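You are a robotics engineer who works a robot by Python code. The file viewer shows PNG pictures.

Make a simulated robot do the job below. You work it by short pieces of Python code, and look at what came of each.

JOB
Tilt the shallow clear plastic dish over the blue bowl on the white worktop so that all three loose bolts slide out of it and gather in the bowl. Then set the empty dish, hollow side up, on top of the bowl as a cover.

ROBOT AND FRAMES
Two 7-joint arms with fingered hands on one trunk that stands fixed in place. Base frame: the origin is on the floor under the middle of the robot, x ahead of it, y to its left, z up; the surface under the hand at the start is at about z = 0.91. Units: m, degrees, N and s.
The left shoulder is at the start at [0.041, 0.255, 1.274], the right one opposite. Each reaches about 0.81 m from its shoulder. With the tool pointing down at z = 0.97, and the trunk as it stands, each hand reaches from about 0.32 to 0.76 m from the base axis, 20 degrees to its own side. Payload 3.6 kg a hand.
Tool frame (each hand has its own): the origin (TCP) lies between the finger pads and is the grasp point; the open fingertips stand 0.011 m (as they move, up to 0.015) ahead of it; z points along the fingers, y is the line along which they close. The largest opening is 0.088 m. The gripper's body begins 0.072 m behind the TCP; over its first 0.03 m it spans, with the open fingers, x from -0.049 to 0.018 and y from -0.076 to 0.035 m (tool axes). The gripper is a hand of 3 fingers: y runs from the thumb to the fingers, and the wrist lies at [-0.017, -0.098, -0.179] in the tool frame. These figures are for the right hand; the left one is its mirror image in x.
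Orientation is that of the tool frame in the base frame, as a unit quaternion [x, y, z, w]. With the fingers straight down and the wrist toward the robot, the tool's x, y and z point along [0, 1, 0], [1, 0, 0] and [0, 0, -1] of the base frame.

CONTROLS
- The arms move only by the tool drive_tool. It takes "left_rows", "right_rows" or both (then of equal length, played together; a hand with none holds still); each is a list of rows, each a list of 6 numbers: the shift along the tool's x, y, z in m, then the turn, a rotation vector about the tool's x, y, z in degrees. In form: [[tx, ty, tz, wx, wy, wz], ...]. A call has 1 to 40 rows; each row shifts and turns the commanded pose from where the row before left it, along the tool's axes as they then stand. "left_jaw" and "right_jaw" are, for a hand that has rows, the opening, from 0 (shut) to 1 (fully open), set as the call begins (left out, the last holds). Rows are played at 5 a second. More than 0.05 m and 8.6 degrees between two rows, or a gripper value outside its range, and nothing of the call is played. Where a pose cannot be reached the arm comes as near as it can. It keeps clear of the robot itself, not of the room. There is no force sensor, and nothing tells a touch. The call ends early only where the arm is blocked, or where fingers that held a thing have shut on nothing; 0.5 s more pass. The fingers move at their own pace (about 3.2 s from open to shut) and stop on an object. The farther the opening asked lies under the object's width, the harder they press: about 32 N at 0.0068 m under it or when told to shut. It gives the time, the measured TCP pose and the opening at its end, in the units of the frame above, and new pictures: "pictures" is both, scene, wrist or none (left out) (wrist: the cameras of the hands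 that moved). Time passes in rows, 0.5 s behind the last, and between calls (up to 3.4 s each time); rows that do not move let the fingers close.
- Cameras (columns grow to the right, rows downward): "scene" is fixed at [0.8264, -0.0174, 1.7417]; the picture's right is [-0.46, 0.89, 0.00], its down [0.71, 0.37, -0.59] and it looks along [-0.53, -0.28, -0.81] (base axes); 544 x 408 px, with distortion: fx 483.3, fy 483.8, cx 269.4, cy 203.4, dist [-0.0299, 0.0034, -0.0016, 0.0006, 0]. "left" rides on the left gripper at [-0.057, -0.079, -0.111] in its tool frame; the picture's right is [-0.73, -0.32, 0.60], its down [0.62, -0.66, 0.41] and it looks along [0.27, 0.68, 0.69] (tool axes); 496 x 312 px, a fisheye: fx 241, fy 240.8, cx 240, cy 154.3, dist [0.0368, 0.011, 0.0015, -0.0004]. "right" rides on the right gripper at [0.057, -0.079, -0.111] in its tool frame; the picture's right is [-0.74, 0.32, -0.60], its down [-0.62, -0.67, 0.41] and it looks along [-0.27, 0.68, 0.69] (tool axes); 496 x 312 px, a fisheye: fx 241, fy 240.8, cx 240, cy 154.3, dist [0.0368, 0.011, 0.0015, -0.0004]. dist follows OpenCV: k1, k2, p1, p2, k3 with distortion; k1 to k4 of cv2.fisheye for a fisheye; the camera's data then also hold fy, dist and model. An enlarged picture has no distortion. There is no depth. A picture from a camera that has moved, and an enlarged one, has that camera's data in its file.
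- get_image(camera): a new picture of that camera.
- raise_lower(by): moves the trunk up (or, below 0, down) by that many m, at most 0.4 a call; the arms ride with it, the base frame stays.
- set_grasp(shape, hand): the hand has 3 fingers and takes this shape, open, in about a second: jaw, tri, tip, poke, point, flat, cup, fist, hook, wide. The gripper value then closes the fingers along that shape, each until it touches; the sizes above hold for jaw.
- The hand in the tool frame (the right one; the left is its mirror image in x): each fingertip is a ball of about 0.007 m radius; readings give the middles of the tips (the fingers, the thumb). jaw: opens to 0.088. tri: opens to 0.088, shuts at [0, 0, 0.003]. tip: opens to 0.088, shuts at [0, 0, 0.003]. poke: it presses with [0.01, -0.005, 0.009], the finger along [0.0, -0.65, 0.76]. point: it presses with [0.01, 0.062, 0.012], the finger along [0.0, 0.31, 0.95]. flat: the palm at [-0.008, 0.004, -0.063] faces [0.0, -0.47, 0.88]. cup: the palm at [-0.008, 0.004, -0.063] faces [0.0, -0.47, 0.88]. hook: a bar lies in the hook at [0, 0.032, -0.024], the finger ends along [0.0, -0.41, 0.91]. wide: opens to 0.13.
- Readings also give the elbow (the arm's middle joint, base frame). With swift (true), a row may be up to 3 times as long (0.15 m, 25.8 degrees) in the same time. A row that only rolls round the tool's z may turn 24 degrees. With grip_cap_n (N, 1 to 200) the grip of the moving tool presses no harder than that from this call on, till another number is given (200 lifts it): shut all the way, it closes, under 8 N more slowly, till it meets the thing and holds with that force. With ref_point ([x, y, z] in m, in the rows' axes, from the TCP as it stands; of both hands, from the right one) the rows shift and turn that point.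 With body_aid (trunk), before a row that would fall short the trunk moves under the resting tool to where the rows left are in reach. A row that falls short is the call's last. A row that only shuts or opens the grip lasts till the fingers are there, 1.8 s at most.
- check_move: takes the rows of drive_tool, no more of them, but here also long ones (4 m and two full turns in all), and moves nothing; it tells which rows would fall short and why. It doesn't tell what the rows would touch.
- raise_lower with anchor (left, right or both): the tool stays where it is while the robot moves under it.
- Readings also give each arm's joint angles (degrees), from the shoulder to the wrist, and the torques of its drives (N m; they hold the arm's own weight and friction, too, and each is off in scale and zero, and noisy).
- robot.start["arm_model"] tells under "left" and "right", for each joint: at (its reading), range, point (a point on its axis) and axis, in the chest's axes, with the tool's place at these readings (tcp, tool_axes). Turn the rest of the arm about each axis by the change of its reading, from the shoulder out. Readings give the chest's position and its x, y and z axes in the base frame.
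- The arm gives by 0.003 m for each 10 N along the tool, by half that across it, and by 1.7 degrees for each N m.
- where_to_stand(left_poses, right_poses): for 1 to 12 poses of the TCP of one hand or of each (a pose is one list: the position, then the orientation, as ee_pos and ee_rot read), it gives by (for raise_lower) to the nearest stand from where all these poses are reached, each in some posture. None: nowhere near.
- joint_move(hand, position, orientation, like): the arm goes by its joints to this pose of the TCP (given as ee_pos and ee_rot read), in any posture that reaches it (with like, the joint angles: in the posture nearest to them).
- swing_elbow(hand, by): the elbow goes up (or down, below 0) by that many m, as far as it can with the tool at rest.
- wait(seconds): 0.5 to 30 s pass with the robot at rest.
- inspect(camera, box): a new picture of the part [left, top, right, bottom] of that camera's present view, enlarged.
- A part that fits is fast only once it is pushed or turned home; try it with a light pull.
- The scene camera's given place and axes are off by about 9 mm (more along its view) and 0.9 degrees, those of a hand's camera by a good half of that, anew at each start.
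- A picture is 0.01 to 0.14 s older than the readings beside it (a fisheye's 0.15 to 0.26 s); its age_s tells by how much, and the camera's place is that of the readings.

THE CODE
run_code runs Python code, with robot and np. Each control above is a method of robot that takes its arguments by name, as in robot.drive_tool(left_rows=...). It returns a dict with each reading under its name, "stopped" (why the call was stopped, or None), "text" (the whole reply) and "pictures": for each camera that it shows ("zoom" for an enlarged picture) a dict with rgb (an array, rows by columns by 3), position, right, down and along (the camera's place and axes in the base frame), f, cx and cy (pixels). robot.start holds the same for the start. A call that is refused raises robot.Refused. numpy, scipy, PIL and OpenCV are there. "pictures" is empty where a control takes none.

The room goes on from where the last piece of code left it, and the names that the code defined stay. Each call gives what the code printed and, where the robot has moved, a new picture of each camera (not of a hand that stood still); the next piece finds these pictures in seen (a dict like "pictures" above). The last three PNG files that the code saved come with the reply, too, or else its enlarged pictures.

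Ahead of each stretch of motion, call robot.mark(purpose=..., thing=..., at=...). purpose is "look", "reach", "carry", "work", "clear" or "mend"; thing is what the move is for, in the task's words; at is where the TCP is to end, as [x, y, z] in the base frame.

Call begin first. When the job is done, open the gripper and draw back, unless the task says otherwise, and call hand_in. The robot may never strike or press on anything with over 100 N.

Request:
begin()

```text
The code runs in /workdir/runs/start0.
time_s: 0.0
left_ee_pos: [0.435, -0.07, 1.361]
left_ee_rot: [0.707, 0.708, 0.0, -0.002]
left_opening: 0.0879
left_shape: jaw
left_fingertips: [[-0.0104, 0.0512, 0.0033], [0.0102, 0.0513, 0.0026], [0.0001, -0.0509, 0.0005]]
left_joint angles: [113.2, -5.7, -60.7, 78.9, 65.1, -115.4, 74.5]
left_joint torques: [10.58, 3.53, 3.29, -1.16, -0.26, 0.24, 0.2]
left_elbow: [0.3282, 0.1965, 1.3913]
right_ee_pos: [0.3128, -0.4356, 1.2629]
right_ee_rot: [0.706, 0.708, -0.001, 0.0]
right_opening: 0.0878
right_shape: jaw
right_fingertips: [[0.0103, 0.0509, 0.0019], [-0.0102, 0.0507, 0.0031], [0.0, -0.0516, 0.0016]]
right_joint angles: [8.9, 75.8, 46.2, 129.2, 89.2, -108.4, 30.1]
right_joint torques: [3.67, 11.42, 3.39, -0.48, -0.26, 0.49, 0.02]
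right_elbow: [0.0666, -0.5609, 1.2215]
trunk travel left (down, up): [-0.417, 0.34]
chest position: [0.0238, -0.0013, 1.2745]
chest axes: [[0.9984, 0.0005, -0.057], [-0.0004, 1.0, 0.0016], [0.057, -0.0016, 0.9984]]
at 0 s; pictures: scene, right, left
```

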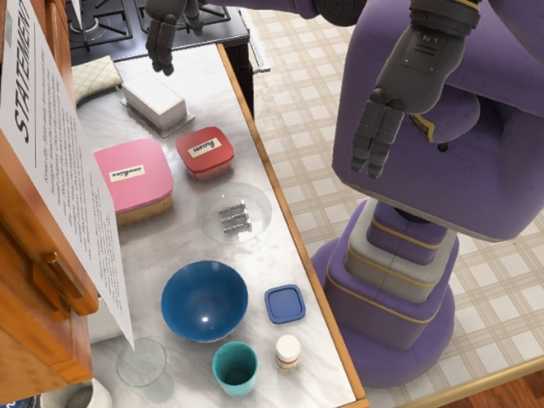

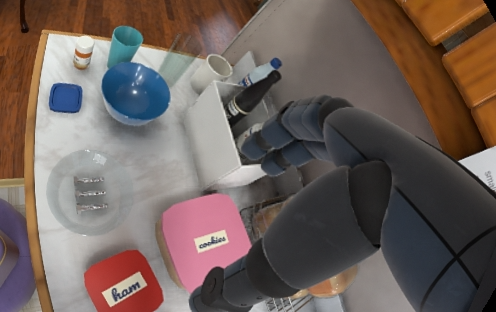

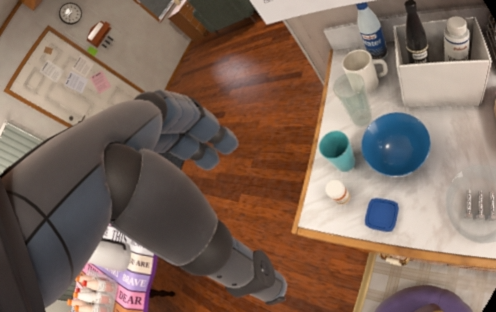

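```python
import json
print(robot.start.keys())
for k,p in robot.start['pictures'].items():
    print(k, {a:(b if a!='rgb' else b.shape) for a,b in p.items()})
print(robot.start['arm_model'])
r=robot.inspect(camera='scene', box=[180,160,300,260])
r2=robot.inspect(camera='scene', box=[140,240,280,360])
r3=robot.inspect(camera='right', box=[30,130,160,250])
```

```text
dict_keys(['stopped', 'text', 'time_s', 'left_ee_pos', 'left_ee_rot', 'left_opening', 'left_shape', 'left_fingertips', 'left_joint angles', 'left_joint torques', 'left_elbow', 'right_ee_pos', 'right_ee_rot', 'right_opening', 'right_shape', 'right_fingertips', 'right_joint angles', 'right_joint torques', 'right_elbow', 'trunk travel left (down, up)', 'chest position', 'chest axes', 'pictures', 'arm_model'])
scene {'position': array([ 0.8264, -0.0174,  1.7417]), 'right': array([-0.4639,  0.8859,  0.    ]), 'down': array([ 0.7134,  0.3736, -0.5928]), 'along': array([-0.5252, -0.275 , -0.8053]), 'f': 483.3, 'cx': 269.4, 'cy': 203.4, 'fy': 483.8, 'dist': array([-0.0299,  0.0034, -0.0016,  0.0006,  0.    ]), 'model': 'radial', 'age_s': 0.051, 'rgb': (408, 544, 3)}
right {'position': array([ 0.235 , -0.3781,  1.374 ]), 'right': array([ 0.3204, -0.7349,  0.5977]), 'down': array([-0.6644, -0.6241, -0.4113]), 'along': array([ 0.6753, -0.2653, -0.6882]), 'f': 241.0, 'cx': 240.0, 'cy': 154.3, 'fy': 240.8, 'dist': array([ 0.0368,  0.011 ,  0.0015, -0.0004]), 'model': 'fisheye', 'age_s': 0.203, 'rgb': (312, 496, 3)}
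left {'position': array([ 0.3571, -0.1275,  1.4722]), 'right': array([-0.318 , -0.7354, -0.5984]), 'down': array([-0.6666,  0.6222, -0.4105]), 'along': array([ 0.6742,  0.2684, -0.688 ]), 'f': 241.0, 'cx': 240.0, 'cy': 154.3, 'fy': 240.8, 'dist': array([ 0.0368,  0.011 ,  0.0015, -0.0004]), 'model': 'fisheye', 'age_s': 0.176, 'rgb': (312, 496, 3)}
{'left': {'at': [113.19, -5.75, -60.65, 78.93, 65.09, -115.41, 74.54], 'range': [[-66.0, 170.0], [-23.0, 147.0], [-147.0, 147.0], [2.0, 144.0], [-164.0, 164.0], [-115.0, 115.0], [-172.0, 172.0]], 'point': [[0.017, 0.1886, 0.0004], [0.017, 0.2566, 0.0003], [0.1025, 0.2473, 0.0372], [0.294, 0.2003, 0.1354], [0.3131, 0.1222, 0.1891], [0.2947, -0.0481, 0.284], [0.3303, -0.0482, 0.2421]], 'axis': [[-0.0001, -1.0, 0.0016], [-0.396, 0.0015, 0.9183], [-0.9136, 0.0996, -0.3942], [0.3001, -0.489, -0.8191], [0.0937, 0.8696, -0.4848], [-0.7345, -0.2683, -0.6233], [-0.6473, 0.0012, 0.7623]], 'slides': [False, False, False, False, False, False, False], 'tcp': [0.4028, -0.0652, 0.1111], 'tool_axes': [[-0.0006, 1.0, -0.0021], [0.9983, 0.0007, 0.0582], [0.0582, -0.0021, -0.9983]]}, 'right': {'at': [8.85, 75.8, 46.17, 129.25, 89.24, -108.43, 30.08], 'range': [[-66.0, 170.0], [-23.0, 147.0], [-147.0, 147.0], [2.0, 144.0], [-164.0, 164.0], [-115.0, 115.0], [-172.0, 172.0]], 'point': [[0.017, -0.1845, 0.001], [0.0169, -0.2526, 0.0011], [0.0205, -0.3434, -0.0214], [0.0456, -0.5603, -0.0507], [0.0959, -0.5414, 0.0297], [0.1783, -0.4479, 0.1808], [0.2139, -0.448, 0.1388]], 'axis': [[-0.0001, -1.0, 0.0016], [-0.9877, -0.0002, -0.1562], [0.0382, -0.9698, -0.2407], [-0.8175, -0.1689, 0.5507], [0.4209, 0.4775, 0.7713], [0.3823, -0.8644, 0.3265], [0.6474, -0.0016, -0.7621]], 'slides': [False, False, False, False, False, False, False], 'tcp': [0.2864, -0.4316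, 0.0078], 'tool_axes': [[-0.0003, 1.0, -0.0024], [0.9983, 0.0005, 0.0584], [0.0584, -0.0024, -0.9983]]}}
at 0 s; pictures: 002_zoom.png, 003_zoom.png, 004_zoom.png
```

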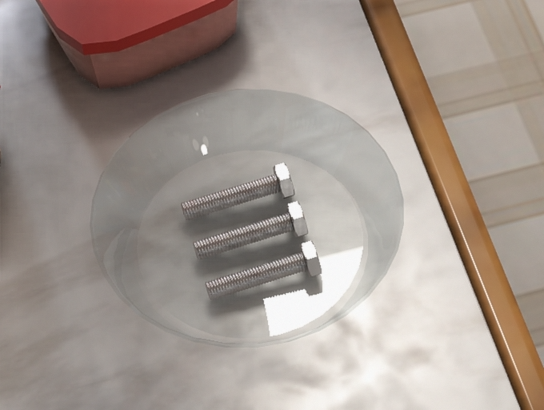

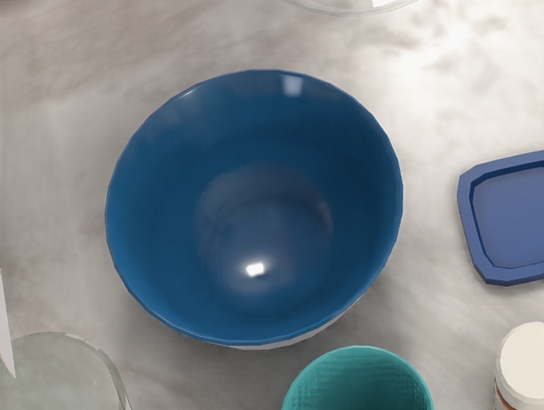

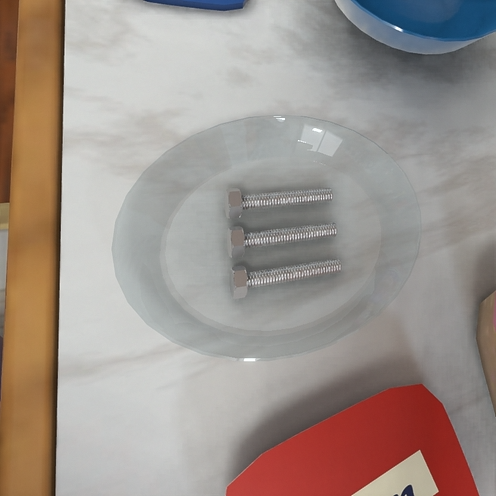

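```python
import os
print(os.listdir('.'))
print(r['text'])
print({a:(b if a!='rgb' else b.shape) for a,b in r['pictures']['zoom'].items()})
r4=robot.inspect(camera='right', box=[80,45,190,145])
r5=robot.inspect(camera='left', box=[345,95,450,195])
r6=robot.inspect(camera='left', box=[400,150,496,260])
```

```text
['now.json', '.link', '.new', '.mark', '.shown', 'printed.txt', 'pics']
4.09 times; it has an f, cx and cy of its own
{'position': array([ 0.8264, -0.0174,  1.7417]), 'right': array([-0.4639,  0.8859,  0.    ]), 'down': array([ 0.7134,  0.3736, -0.5928]), 'along': array([-0.5252, -0.275 , -0.8053]), 'f': 1978.6, 'cx': 392.5, 'cy': 177.3, 'age_s': 0.051, 'rgb': (410, 544, 3)}
at 0 s; pictures: 005_zoom.png, 006_zoom.png, 007_zoom.png
```

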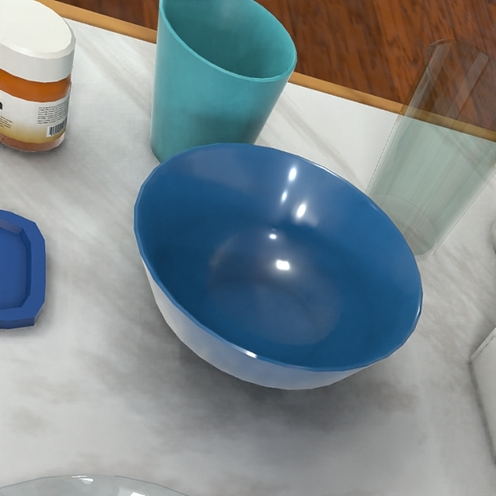

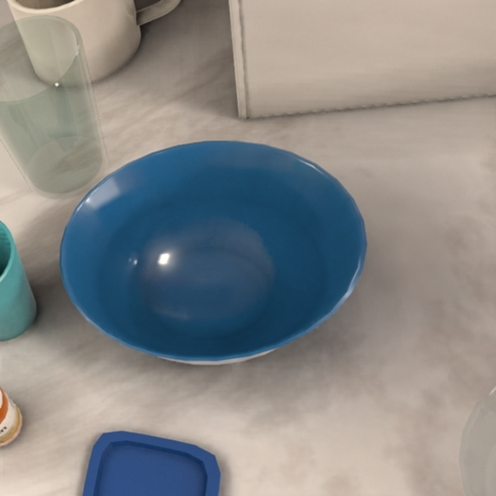

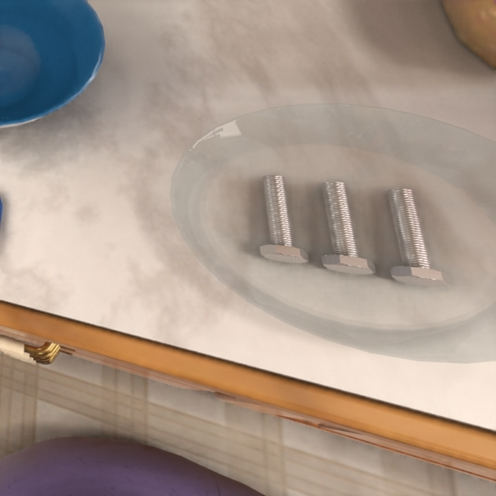

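```python
import cv2
from PIL import Image, ImageDraw
from scipy.spatial.transform import Rotation as R
from scipy.optimize import least_squares
def ray(p,uv):
    uv=np.atleast_2d(np.array(uv,float))
    K=np.array([[p['f'],0,p['cx']],[0,p.get('fy',p['f']),p['cy']],[0,0,1]])
    m=p.get('model')
    if m=='fisheye':
        n=cv2.fisheye.undistortPoints(uv.reshape(-1,1,2),K,np.array(p['dist'],float)).reshape(-1,2)
    elif m=='radial':
        n=cv2.undistortPoints(uv.reshape(-1,1,2),K,np.array(p['dist'],float)).reshape(-1,2)
    else:
        n=np.c_[(uv[:,0]-K[0,2])/K[0,0],(uv[:,1]-K[1,2])/K[1,1]]
    d=n[:,:1]*p['right']+n[:,1:]*p['down']+p['along']
    return d/np.linalg.norm(d,axis=1,keepdims=True)
def proj(p,X):
    X=np.atleast_2d(np.array(X,float))-p['position']
    c=np.c_[X@p['right'],X@p['down'],X@p['along']]
    K=np.array([[p['f'],0,p['cx']],[0,p.get('fy',p['f']),p['cy']],[0,0,1]])
    m=p.get('model')
    if m=='fisheye':
        rr=np.hypot(c[:,0],c[:,1]); th=np.arctan2(rr,c[:,2]); k=p['dist']
        thd=th*(1+k[0]*th**2+k[1]*th**4+k[2]*th**6+k[3]*th**8)
        return np.c_[K[0,0]*thd*c[:,0]/rr+K[0,2],K[1,1]*thd*c[:,1]/rr+K[1,2]]
    if m=='radial':
        return cv2.projectPoints(c,np.zeros(3),np.zeros(3),K,np.array(p['dist'],float))[0].reshape(-1,2)
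    return np.c_[K[0,0]*c[:,0]/c[:,2]+K[0,2],K[1,1]*c[:,1]/c[:,2]+K[1,2]]
def onz(p,uv,z):
    d=ray(p,uv); t=(z-p['position'][2])/d[:,2]
    return p['position']+d*t[:,None]
def tri(obs):
    A=np.zeros((3,3));b=np.zeros(3)
    for p,uv in obs:
        d=ray(p,uv)[0];M=np.eye(3)-np.outer(d,d);A+=M;b+=M@p['position']
    X=np.linalg.solve(A,b)
    return X,[np.linalg.norm(np.cross(X-p['position'],ray(p,uv)[0])) for p,uv in obs]
np.set_printoptions(precision=4,suppress=True,linewidth=150)
Z=[x['pictures']['zoom'] for x in (r,r2,r3,r4,r5,r6)]
sD,sB,rD,rB,lB,lD=Z
# bolt tips
print(tri([(sD,(185,211)),(rD,(340,266)),(lD,(401,190))]))
print(tri([(sD,(197,249)),(rD,(335,229)),(lD,(334,183))]))
print(tri([(sD,(209,290)),(rD,(331,195)),(lD,(273,178))]))
print(tri([(sD,(284,180)),(rD,(239,280)),(lD,(416,274))]))
print(tri([(sD,(311,259)),(rD,(235,203)),(lD,(283,253))]))
def enh(p,s=2,clip=3):
    im=cv2.resize(p['rgb'],None,fx=s,fy=s,interpolation=cv2.INTER_CUBIC)
    lab=cv2.cvtColor(im,cv2.COLOR_RGB2LAB); lab[...,0]=cv2.createCLAHE(clip,(4,4)).apply(lab[...,0])
    return cv2.cvtColor(lab,cv2.COLOR_LAB2RGB)
Image.fromarray(enh(sD)).save('a.png');Image.fromarray(enh(rD)).save('b.png');Image.fromarray(enh(lD)).save('c.png')
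```

```text
(array([ 0.3628, -0.3677,  0.9269]), [np.float64(0.010210004403444767), np.float64(0.004757639615342497), np.float64(0.006830406802016418)])
(array([ 0.3804, -0.3494,  0.9285]), [np.float64(0.010502619100532141), np.float64(0.004990965581193172), np.float64(0.0069088402590271126)])
(array([ 0.3978, -0.3319,  0.9276]), [np.float64(0.010806958029205104), np.float64(0.004703729169659448), np.float64(0.0073375489041145716)])
(array([ 0.3258, -0.33  ,  0.933 ]), [np.float64(0.01091119224744764), np.float64(0.00545153203773369), np.float64(0.007441124400570334)])
(array([ 0.3604, -0.2955,  0.9318]), [np.float64(0.010563869083562914), np.float64(0.004872270662438412), np.float64(0.0072276028256342)])
at 0 s; pictures: a.png, b.png, c.png
```

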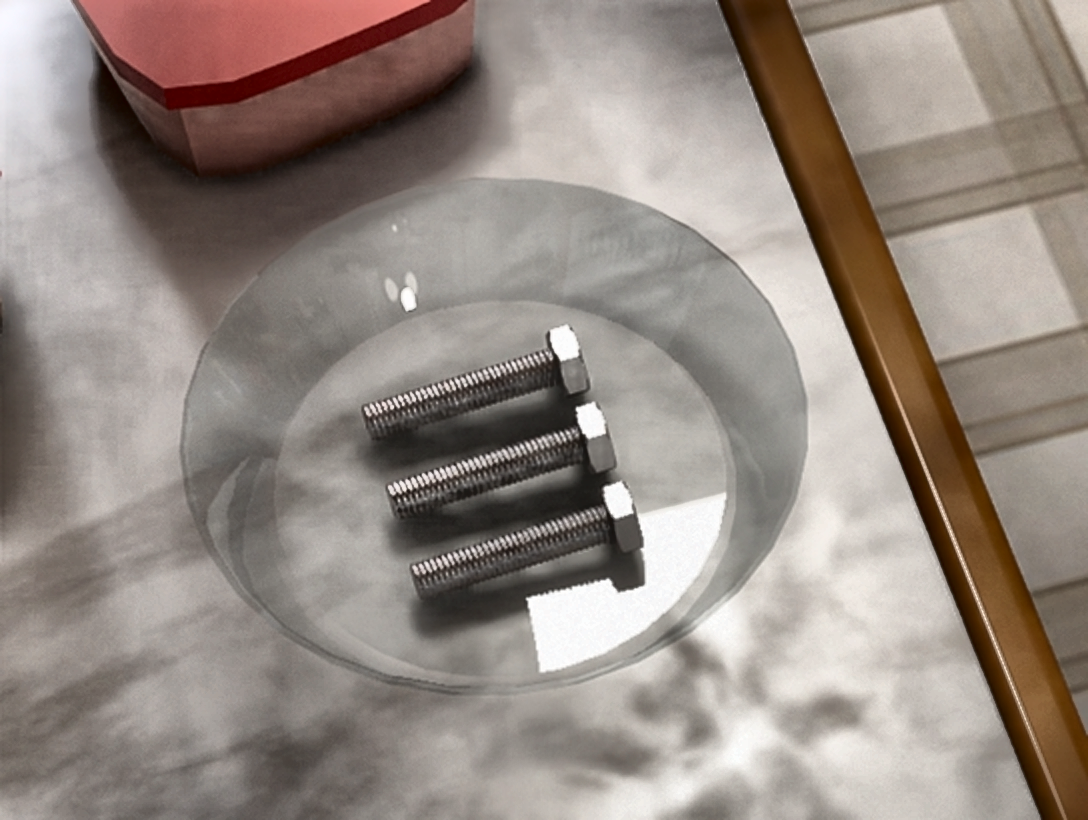

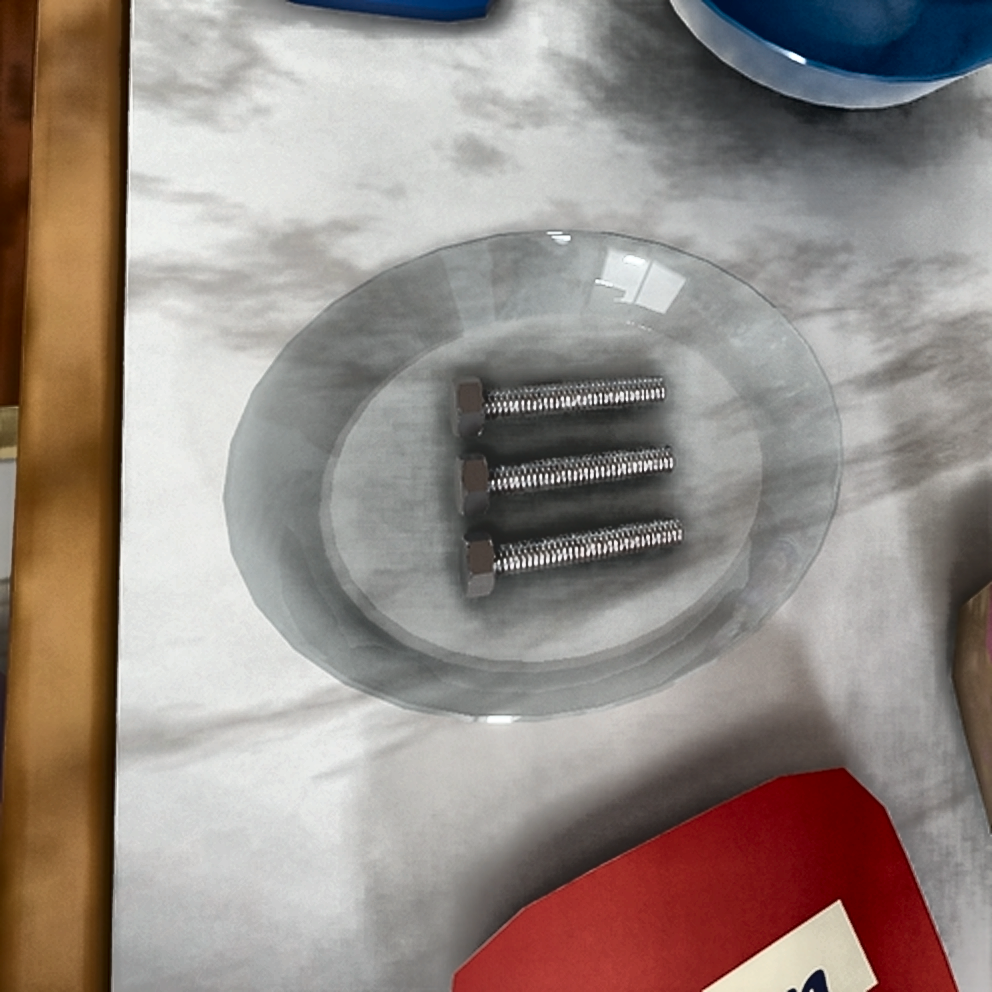

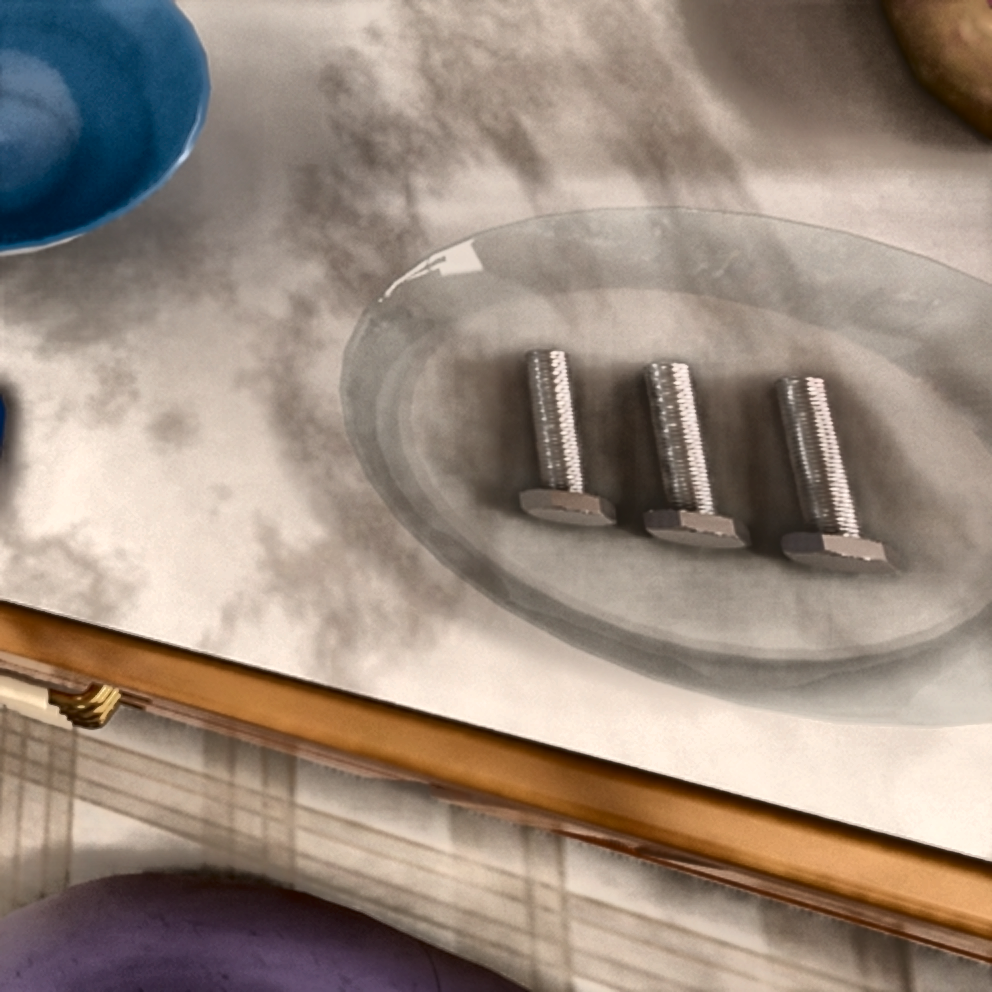

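```python
def zoom(cam,box):
    return robot.inspect(camera=cam,box=box)['pictures']['zoom']
sL=zoom('scene',[330,95,430,185])
sR=zoom('scene',[130,0,220,85])
sAll=zoom('scene',[80,110,380,408])
```

```text
at 0 s; pictures: 008_zoom.png, 009_zoom.png, 010_zoom.png
```

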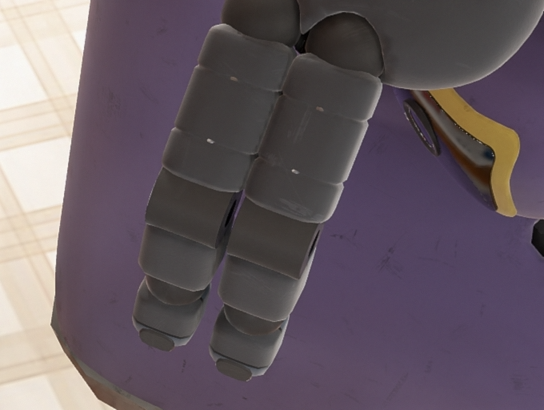

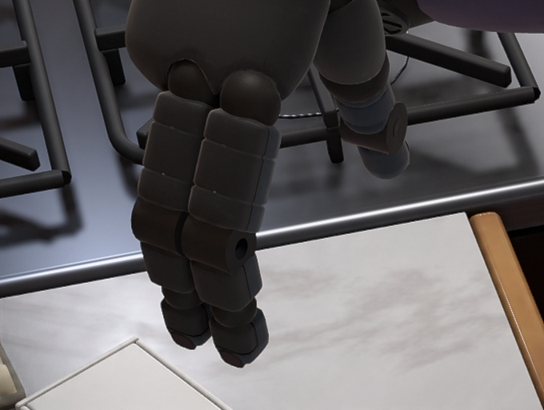

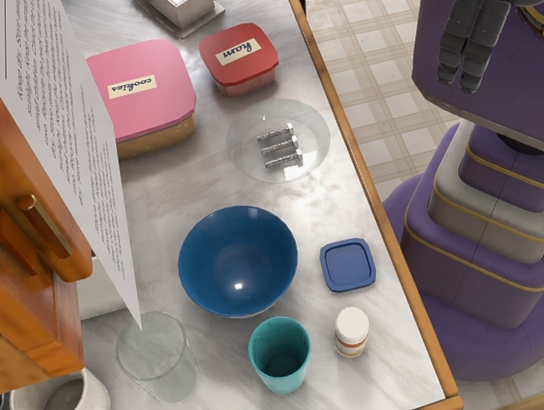

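```python
S=robot.start
def tips(S,h):
    return R.from_quat(S[h+'_ee_rot']).apply(np.array(S[h+'_fingertips']))+np.array(S[h+'_ee_pos'])
print(proj(sL,tips(S,'left')),proj(sR,tips(S,'right')))
print(proj(S['pictures']['left'],tips(S,'left')),proj(S['pictures']['right'],tips(S,'right')))
sM=zoom('scene',[250,275,380,408])
rM=zoom('right',[25,20,125,120])
lM=zoom('left',[285,160,410,255])
Image.fromarray(enh(sM,2,1.)).save('a.png');Image.fromarray(enh(rM,2,1.)).save('b.png');Image.fromarray(enh(lM,2,1.)).save('c.png')
```

```text
[[211.7951 325.7034]
 [297.4831 355.6784]
 [397.2082  59.5686]] [[269.6767 361.0645]
 [218.1094 344.7859]
 [411.6878 181.4252]]
[[230.389  141.3321]
 [210.275  157.9872]
 [271.6101 280.9167]] [[251.1584 141.2672]
 [269.4897 159.2253]
 [207.1462 282.9598]]
at 0 s; pictures: a.png, b.png, c.png
```

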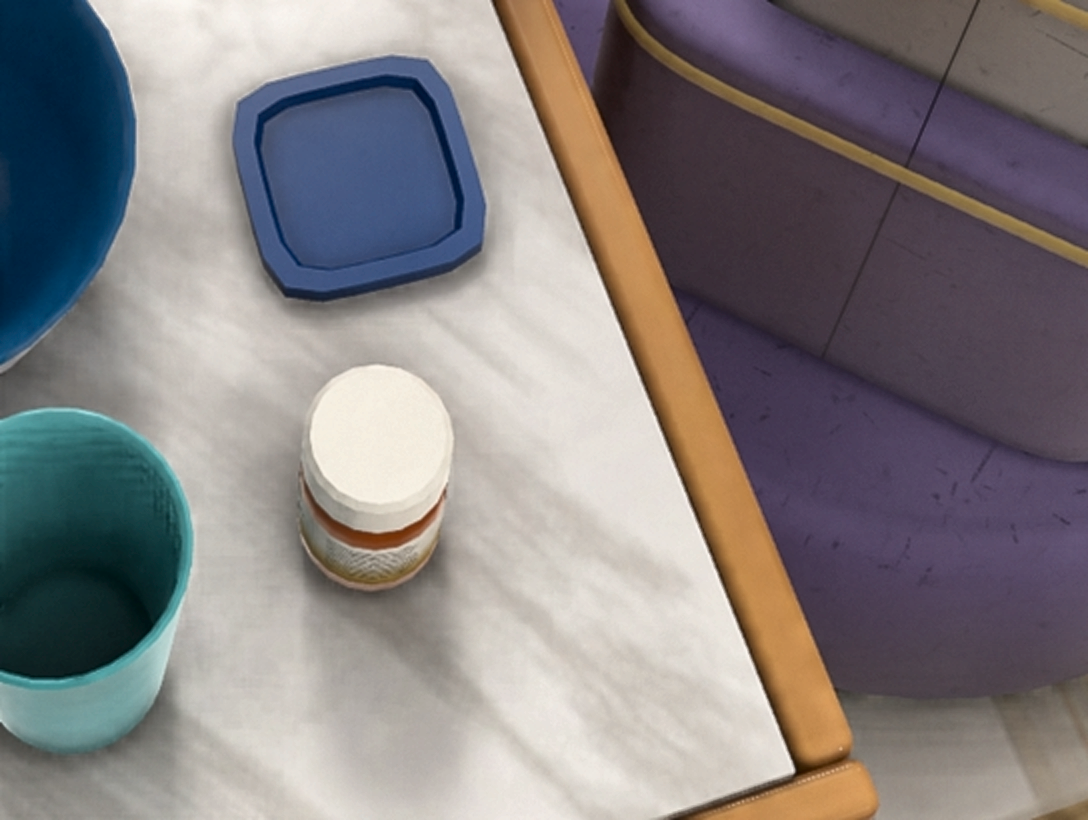

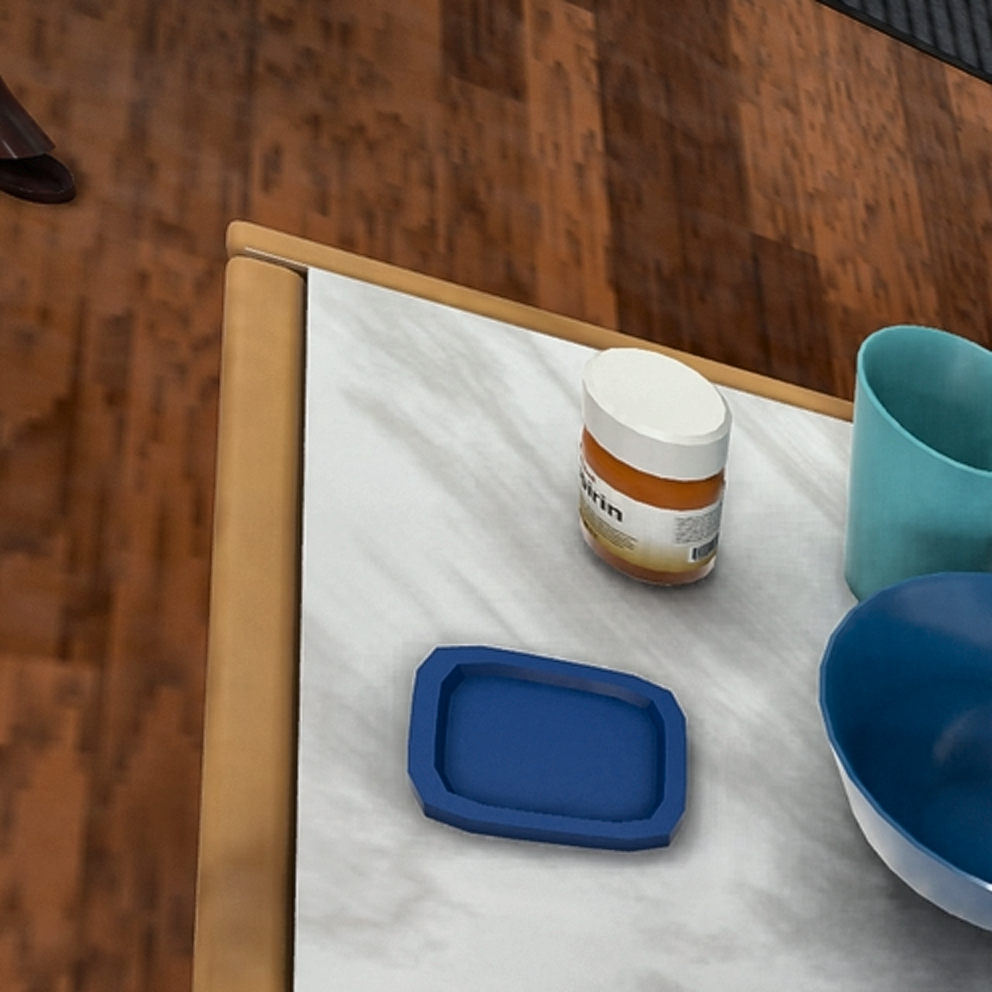

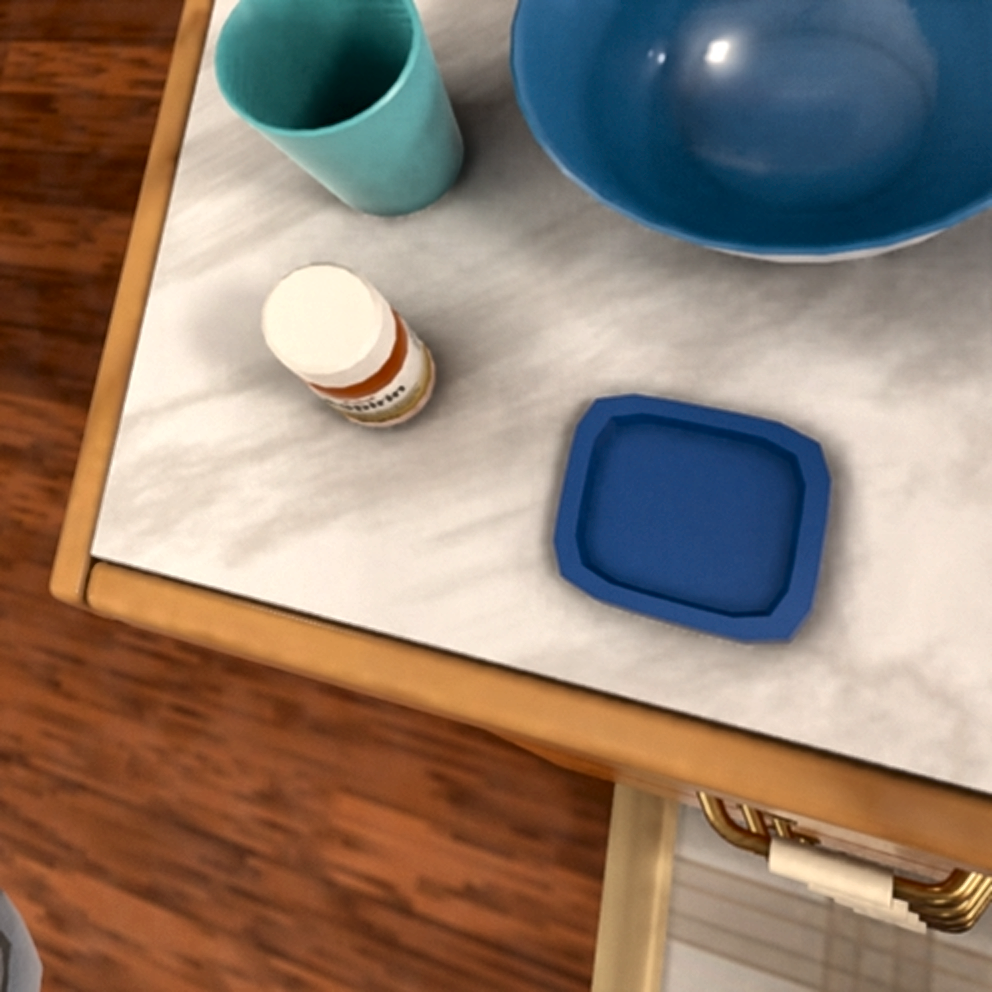

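```python
sH=zoom('scene',[90,115,245,230])
rH=zoom('right',[75,190,255,312])
rF=zoom('right',[180,110,320,312])
lF=zoom('left',[170,110,310,312])
Image.fromarray(enh(sH,2,1.)).save('a.png');Image.fromarray(enh(rH,2,1.)).save('b.png')
def over(p,X,s=2,col=(255,0,0),rad=None,im=None):
    im=enh(p,s,1.5) if im is None else im
    X=np.atleast_2d(X)
    for x,u in zip(X,proj(p,X)):
        rr=2 if rad is None else int(s*rad*p['f']/((x-p['position'])@p['along']))
        cv2.circle(im,tuple(int(round(v)) for v in (u+.5)*s-.5),rr,col,1)
    return im
Image.fromarray(np.hstack([over(rF,tips(S,'right'),rad=.007),over(lF,tips(S,'left'),rad=.007)])).save('c.png')
print(rF['rgb'].shape,lF['rgb'].shape)
```

```text
(496, 496, 3) (496, 496, 3)
at 0 s; pictures: a.png, b.png, c.png
```

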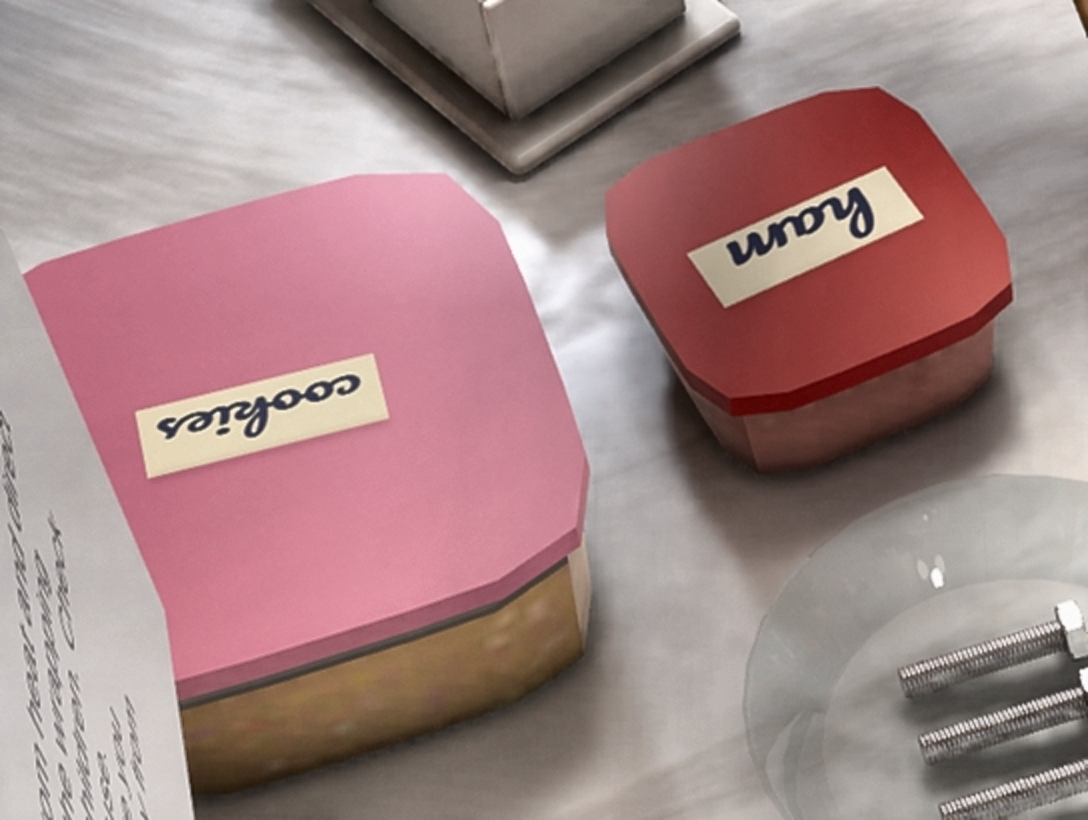

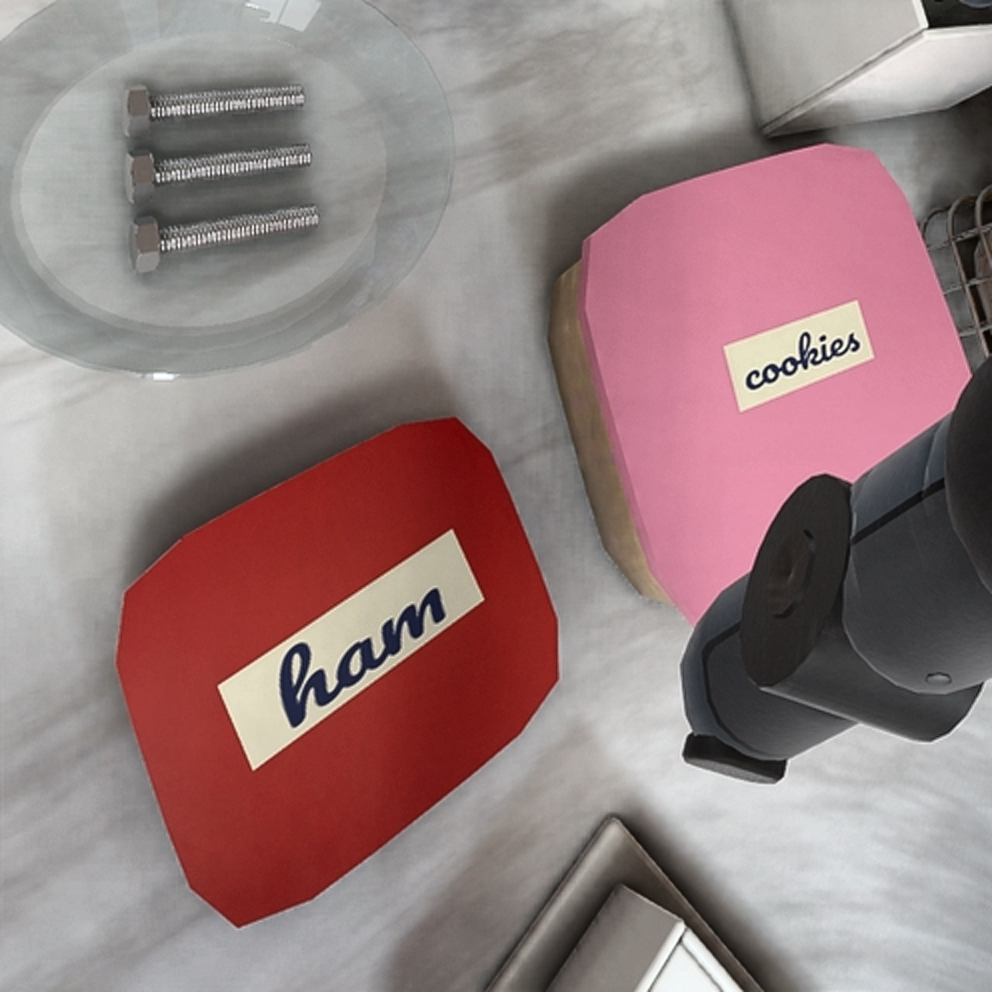

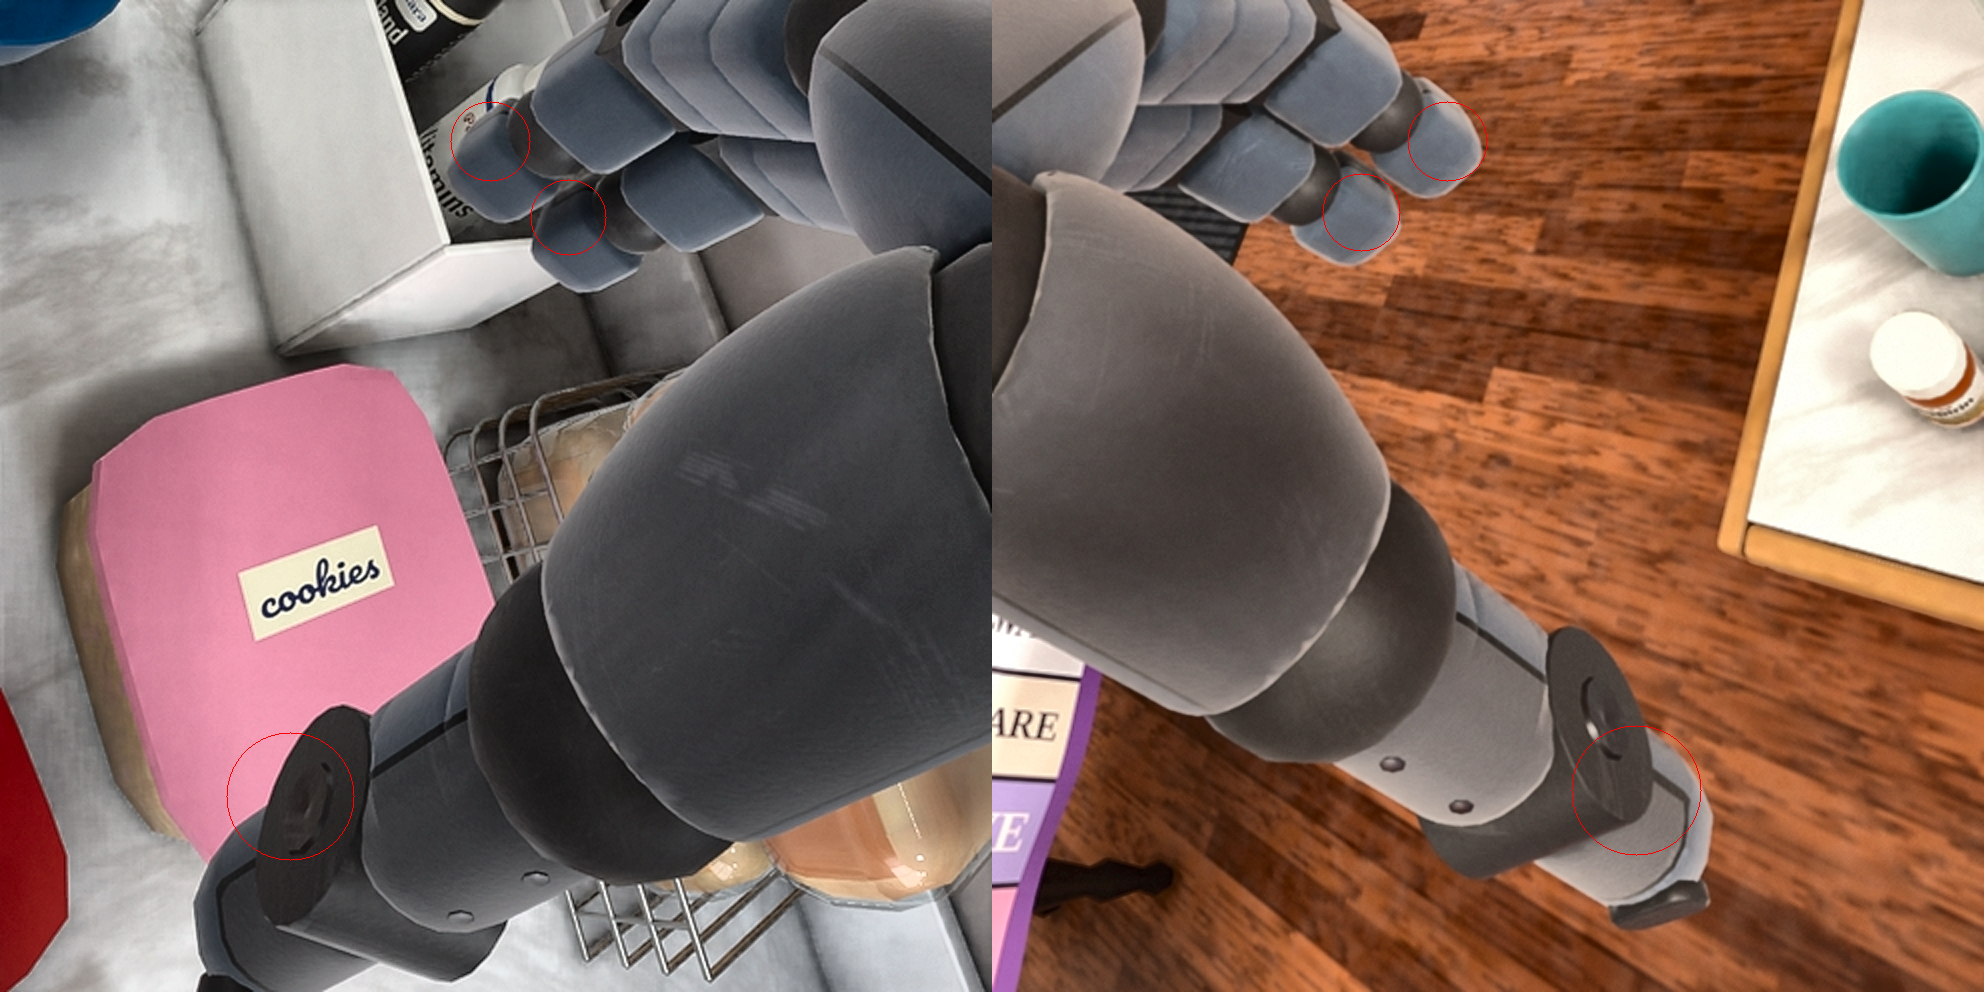

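```python
h2=lambda a:(np.array(a,float)+.5)/2-.5
for p in (sD,sB,sL,sR,sAll,sM,sH): p['cam']='scene'
for p in (rD,rB,rM,rH,rF): p['cam']='right'
for p in (lB,lD,lM,lF): p['cam']='left'
for k,p in S['pictures'].items(): p['cam']=k
def corr(p,c):
    q=dict(p); A=np.c_[p['right'],p['down'],p['along']]
    q['position']=p['position']+A@c[:3]
    B=A@R.from_rotvec(c[3:]).as_matrix()
    q['right'],q['down'],q['along']=B.T
    return q
def bowl_edge(p,seed):
    hsv=cv2.cvtColor(cv2.GaussianBlur(p['rgb'],(3,3),0),cv2.COLOR_RGB2HSV)
    m=((hsv[...,0]>97)&(hsv[...,0]<118)&(hsv[...,1]>105)).astype(np.uint8)
    m=cv2.morphologyEx(m,cv2.MORPH_OPEN,np.ones((3,3)))
    cs,_=cv2.findContours(m,cv2.RETR_EXTERNAL,cv2.CHAIN_APPROX_NONE)
    c=max(cs,key=cv2.contourArea)
    return cv2.convexHull(c)[:,0].astype(float)
bowl_obs=[(p,bowl_edge(p,None)) for p in (sB,rB,lB)]
ims=[]
for p,e in bowl_obs:
    im=p['rgb'].copy()
    for u in e: cv2.circle(im,(int(u[0]),int(u[1])),1,(255,0,0),-1)
    ims.append(im[:410])
Image.fromarray(np.hstack(ims)).save('a.png')
rim_obs=[(sD,h2([(182,450),(186,395),(204,345),(260,275),(330,221),(400,190),(480,177),(560,184),(640,204),(705,238),(760,290),(795,350),(807,420),(800,480),(775,545),(735,595),(680,642),(600,677),(500,694),(420,690),(340,668),(265,620),(215,560),(190,505)])),
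(rD,h2([(223,495),(232,440),(262,380),(320,315),(385,272),(450,246),(520,232),(590,231),(660,243),(725,268),(785,315),(822,365),(841,420),(840,480),(822,540),(785,595),(735,642),(670,683),(590,712),(510,722),(430,714),(350,688),(290,645),(250,595),(228,540)])),
(lD,h2([(340,390),(346,345),(372,305),(420,265),(480,233),(560,213),(660,206),(760,215),(860,236),(960,271),(350,445),(385,505),(440,565),(520,622),(620,667),(740,705),(860,724),(960,725)]))]
floor_obs=[(sD,h2([(277,480),(285,430),(320,375),(380,327),(440,305),(500,299),(560,306),(640,337),(700,390),(727,460),(722,530),(690,595)])),
(rD,h2([(332,490),(345,440),(390,380),(460,335),(540,316),(620,320),(690,348),(745,400),(762,470),(745,545),(690,610),(620,647),(530,662),(440,650),(375,610),(340,550)])),
(lD,h2([(412,410),(430,355),(480,315),(560,293),(650,288),(750,302),(850,337),(950,400),(430,475),(490,545),(570,598),(680,637),(800,650),(900,635),(970,595)]))]
LM=[('corner',[(sM,h2((795,773))),(rM,h2((308,267))),(lM,h2((91,554)))]),
('asp',[(sM,h2((378,431))),(rM,h2((655,393))),(lM,h2((322,318)))]),
('lid',[(sM,h2((358,175))),(rM,h2((552,743))),(lM,h2((691.5,513)))]),
('h1',[(sH,h2((885,166))),(rH,h2((253,770)))]),('h2',[(sH,h2((923,218))),(rH,h2((218,686)))]),('h3',[(sH,h2((726,307))),(rH,h2((453,530)))]),('h4',[(sH,h2((687,254))),(rH,h2((484,599)))]),
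('c1',[(sH,h2((373,353))),(rH,h2((740,411)))]),('c2',[(sH,h2((388,418))),(rH,h2((724,346)))]),('c3',[(sH,h2((148,478))),(rH,h2((858,301)))]),('c4',[(sH,h2((136,412))),(rH,h2((873,358)))]),
('b1',[(sD,h2((368,423))),(rD,h2((682,531))),(lD,h2((801,382)))]),('b3',[(sD,h2((416,581))),(rD,h2((664,389))),(lD,h2((546,354)))])]
KN=[(sL,(166,320),tips(S,'left')[0]),(sL,(245,350),tips(S,'left')[1]),(sR,(242,339),tips(S,'right')[0]),(sR,(190,323),tips(S,'right')[1]),(sR,(386,158),tips(S,'right')[2]),
(rF,h2((492,165)),tips(S,'right')[0]),(rF,h2((575,240)),tips(S,'right')[1]),(rF,h2((265,915)),tips(S,'right')[2]),
(lF,h2((1440-992,140)),tips(S,'left')[0]),(lF,h2((1358-992,215)),tips(S,'left')[1]),(lF,h2((1645-992,835)),tips(S,'left')[2])]
CI={'scene':0,'right':1,'left':2}
def bundle(LM,circs,KN,c0,extra=None):
    X0=np.array([tri(o)[0] for n,o in LM])
    x0=np.r_[np.zeros(18),X0.ravel(),np.ravel(c0)]
    def f(x):
        C=x[:18].reshape(3,6); X=x[18:18+3*len(LM)].reshape(-1,3); cc=x[18+3*len(LM):].reshape(-1,4)
        res=[C[0]/np.r_[.005,.005,.008,[np.radians(.55)]*3],C[1]/np.r_[.003,.003,.004,[np.radians(.33)]*3],C[2]/np.r_[.003,.003,.004,[np.radians(.33)]*3]]
        cache={}
        def cp(p):
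            if id(p) not in cache: cache[id(p)]=corr(p,C[CI[p['cam']]])
            return cache[id(p)]
        for (n,o),xx in zip(LM,X):
            for p,uv in o:
                q=cp(p); res.append(np.cross(xx-q['position'],ray(q,uv)[0])/.0006)
        for p,uv,xx in KN:
            q=cp(p); res.append(np.cross(xx-q['position'],ray(q,uv)[0])/.0025)
        for o,c in zip(circs,cc):
            for p,uv in o:
                q=cp(p); P=onz(q,uv,c[2]); res.append((np.hypot(*(P[:,:2]-c[:2]).T)-c[3])/.0006*np.sqrt(6/len(uv)))
        if extra: res.append(extra(C,X,cc))
        return np.concatenate(res)
    s=least_squares(f,x0,x_scale=.001)
    x=s.x; C=x[:18].reshape(3,6)
    sd=np.sqrt(np.diag(np.linalg.inv(s.jac.T@s.jac)))
    print('cost',s.cost);print(np.c_[C[:,:3]*1000,np.degrees(C[:,3:])])
    for (n,o),xx in zip(LM,x[18:18+3*len(LM)].reshape(-1,3)): print(n,xx)
    cc=x[18+3*len(LM):].reshape(-1,4);print(cc);print(sd[18+3*len(LM):].reshape(-1,4))
    return C,cc
C,cc=bundle(LM,[bowl_obs,rim_obs,floor_obs],KN,[[.53,-.25,.98,.08],[.36,-.33,.95,.08],[.36,-.33,.92,.06]])
def cal(p,cam=None):
    if cam: p['cam']=cam
    return corr(p,C[CI[p['cam']]])
```

```text
cost 34.97855484689945
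[[ 5.8814 -3.773  -6.1639 -0.7669  0.4002 -0.426 ]
 [ 0.3748 -4.9645  8.7683 -0.3846 -0.1581 -0.0077]
 [ 0.2424 -0.9407  1.3633  0.007   0.0971 -0.0959]]
corner [0.5795 0.0306 0.9147]
asp [ 0.5728 -0.1016  0.9891]
lid [ 0.4823 -0.1503  0.921 ]
h1 [ 0.2208 -0.454   0.9639]
h2 [ 0.2338 -0.4321  0.9635]
h3 [ 0.2936 -0.4671  0.9629]
h4 [ 0.281  -0.4891  0.963 ]
c1 [ 0.3711 -0.5375  0.9824]
c2 [ 0.389  -0.5189  0.9822]
c3 [ 0.4393 -0.5673  0.9816]
c4 [ 0.4214 -0.5856  0.9813]
b1 [ 0.3658 -0.3637  0.9225]
b3 [ 0.4011 -0.3283  0.9232]
[[ 0.5672 -0.2629  0.988   0.0738]
 [ 0.3629 -0.3262  0.9438  0.0773]
 [ 0.3629 -0.3266  0.918   0.0575]]
[[0.0017 0.0013 0.0025 0.0004]
 [0.0014 0.0013 0.0028 0.0004]
 [0.0015 0.0014 0.003  0.0003]]
at 0 s; pictures: a.png
```

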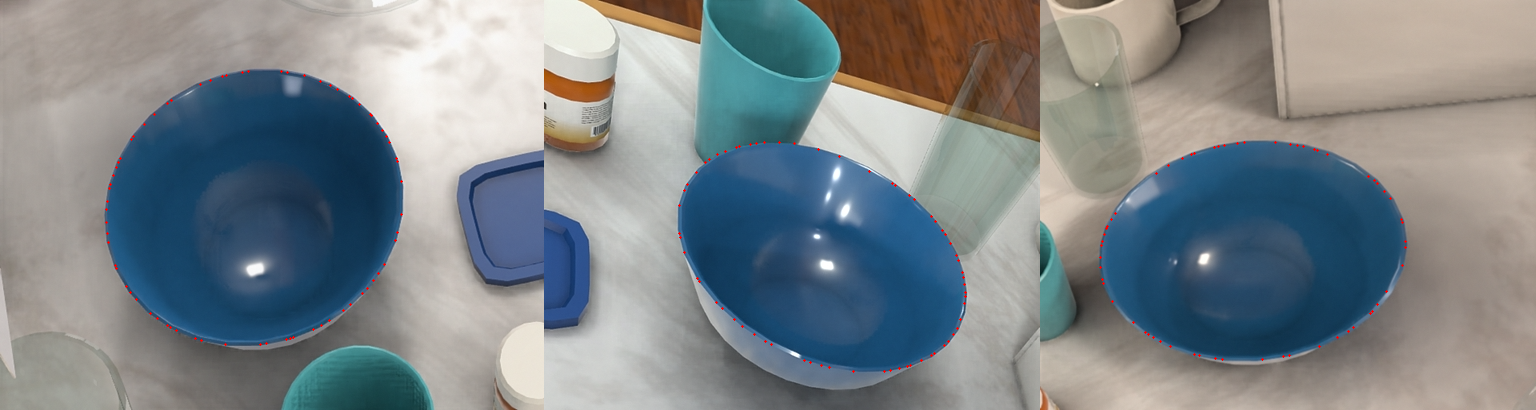

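```python
P0={k:cal(p) for k,p in S['pictures'].items()}
Image.fromarray(enh(P0['scene'],3,1.)).save('a.png');Image.fromarray(enh(P0['right'],3,1.)).save('b.png');Image.fromarray(enh(P0['left'],3,1.)).save('c.png')
```

```text
at 0 s; pictures: a.png, b.png, c.png
```

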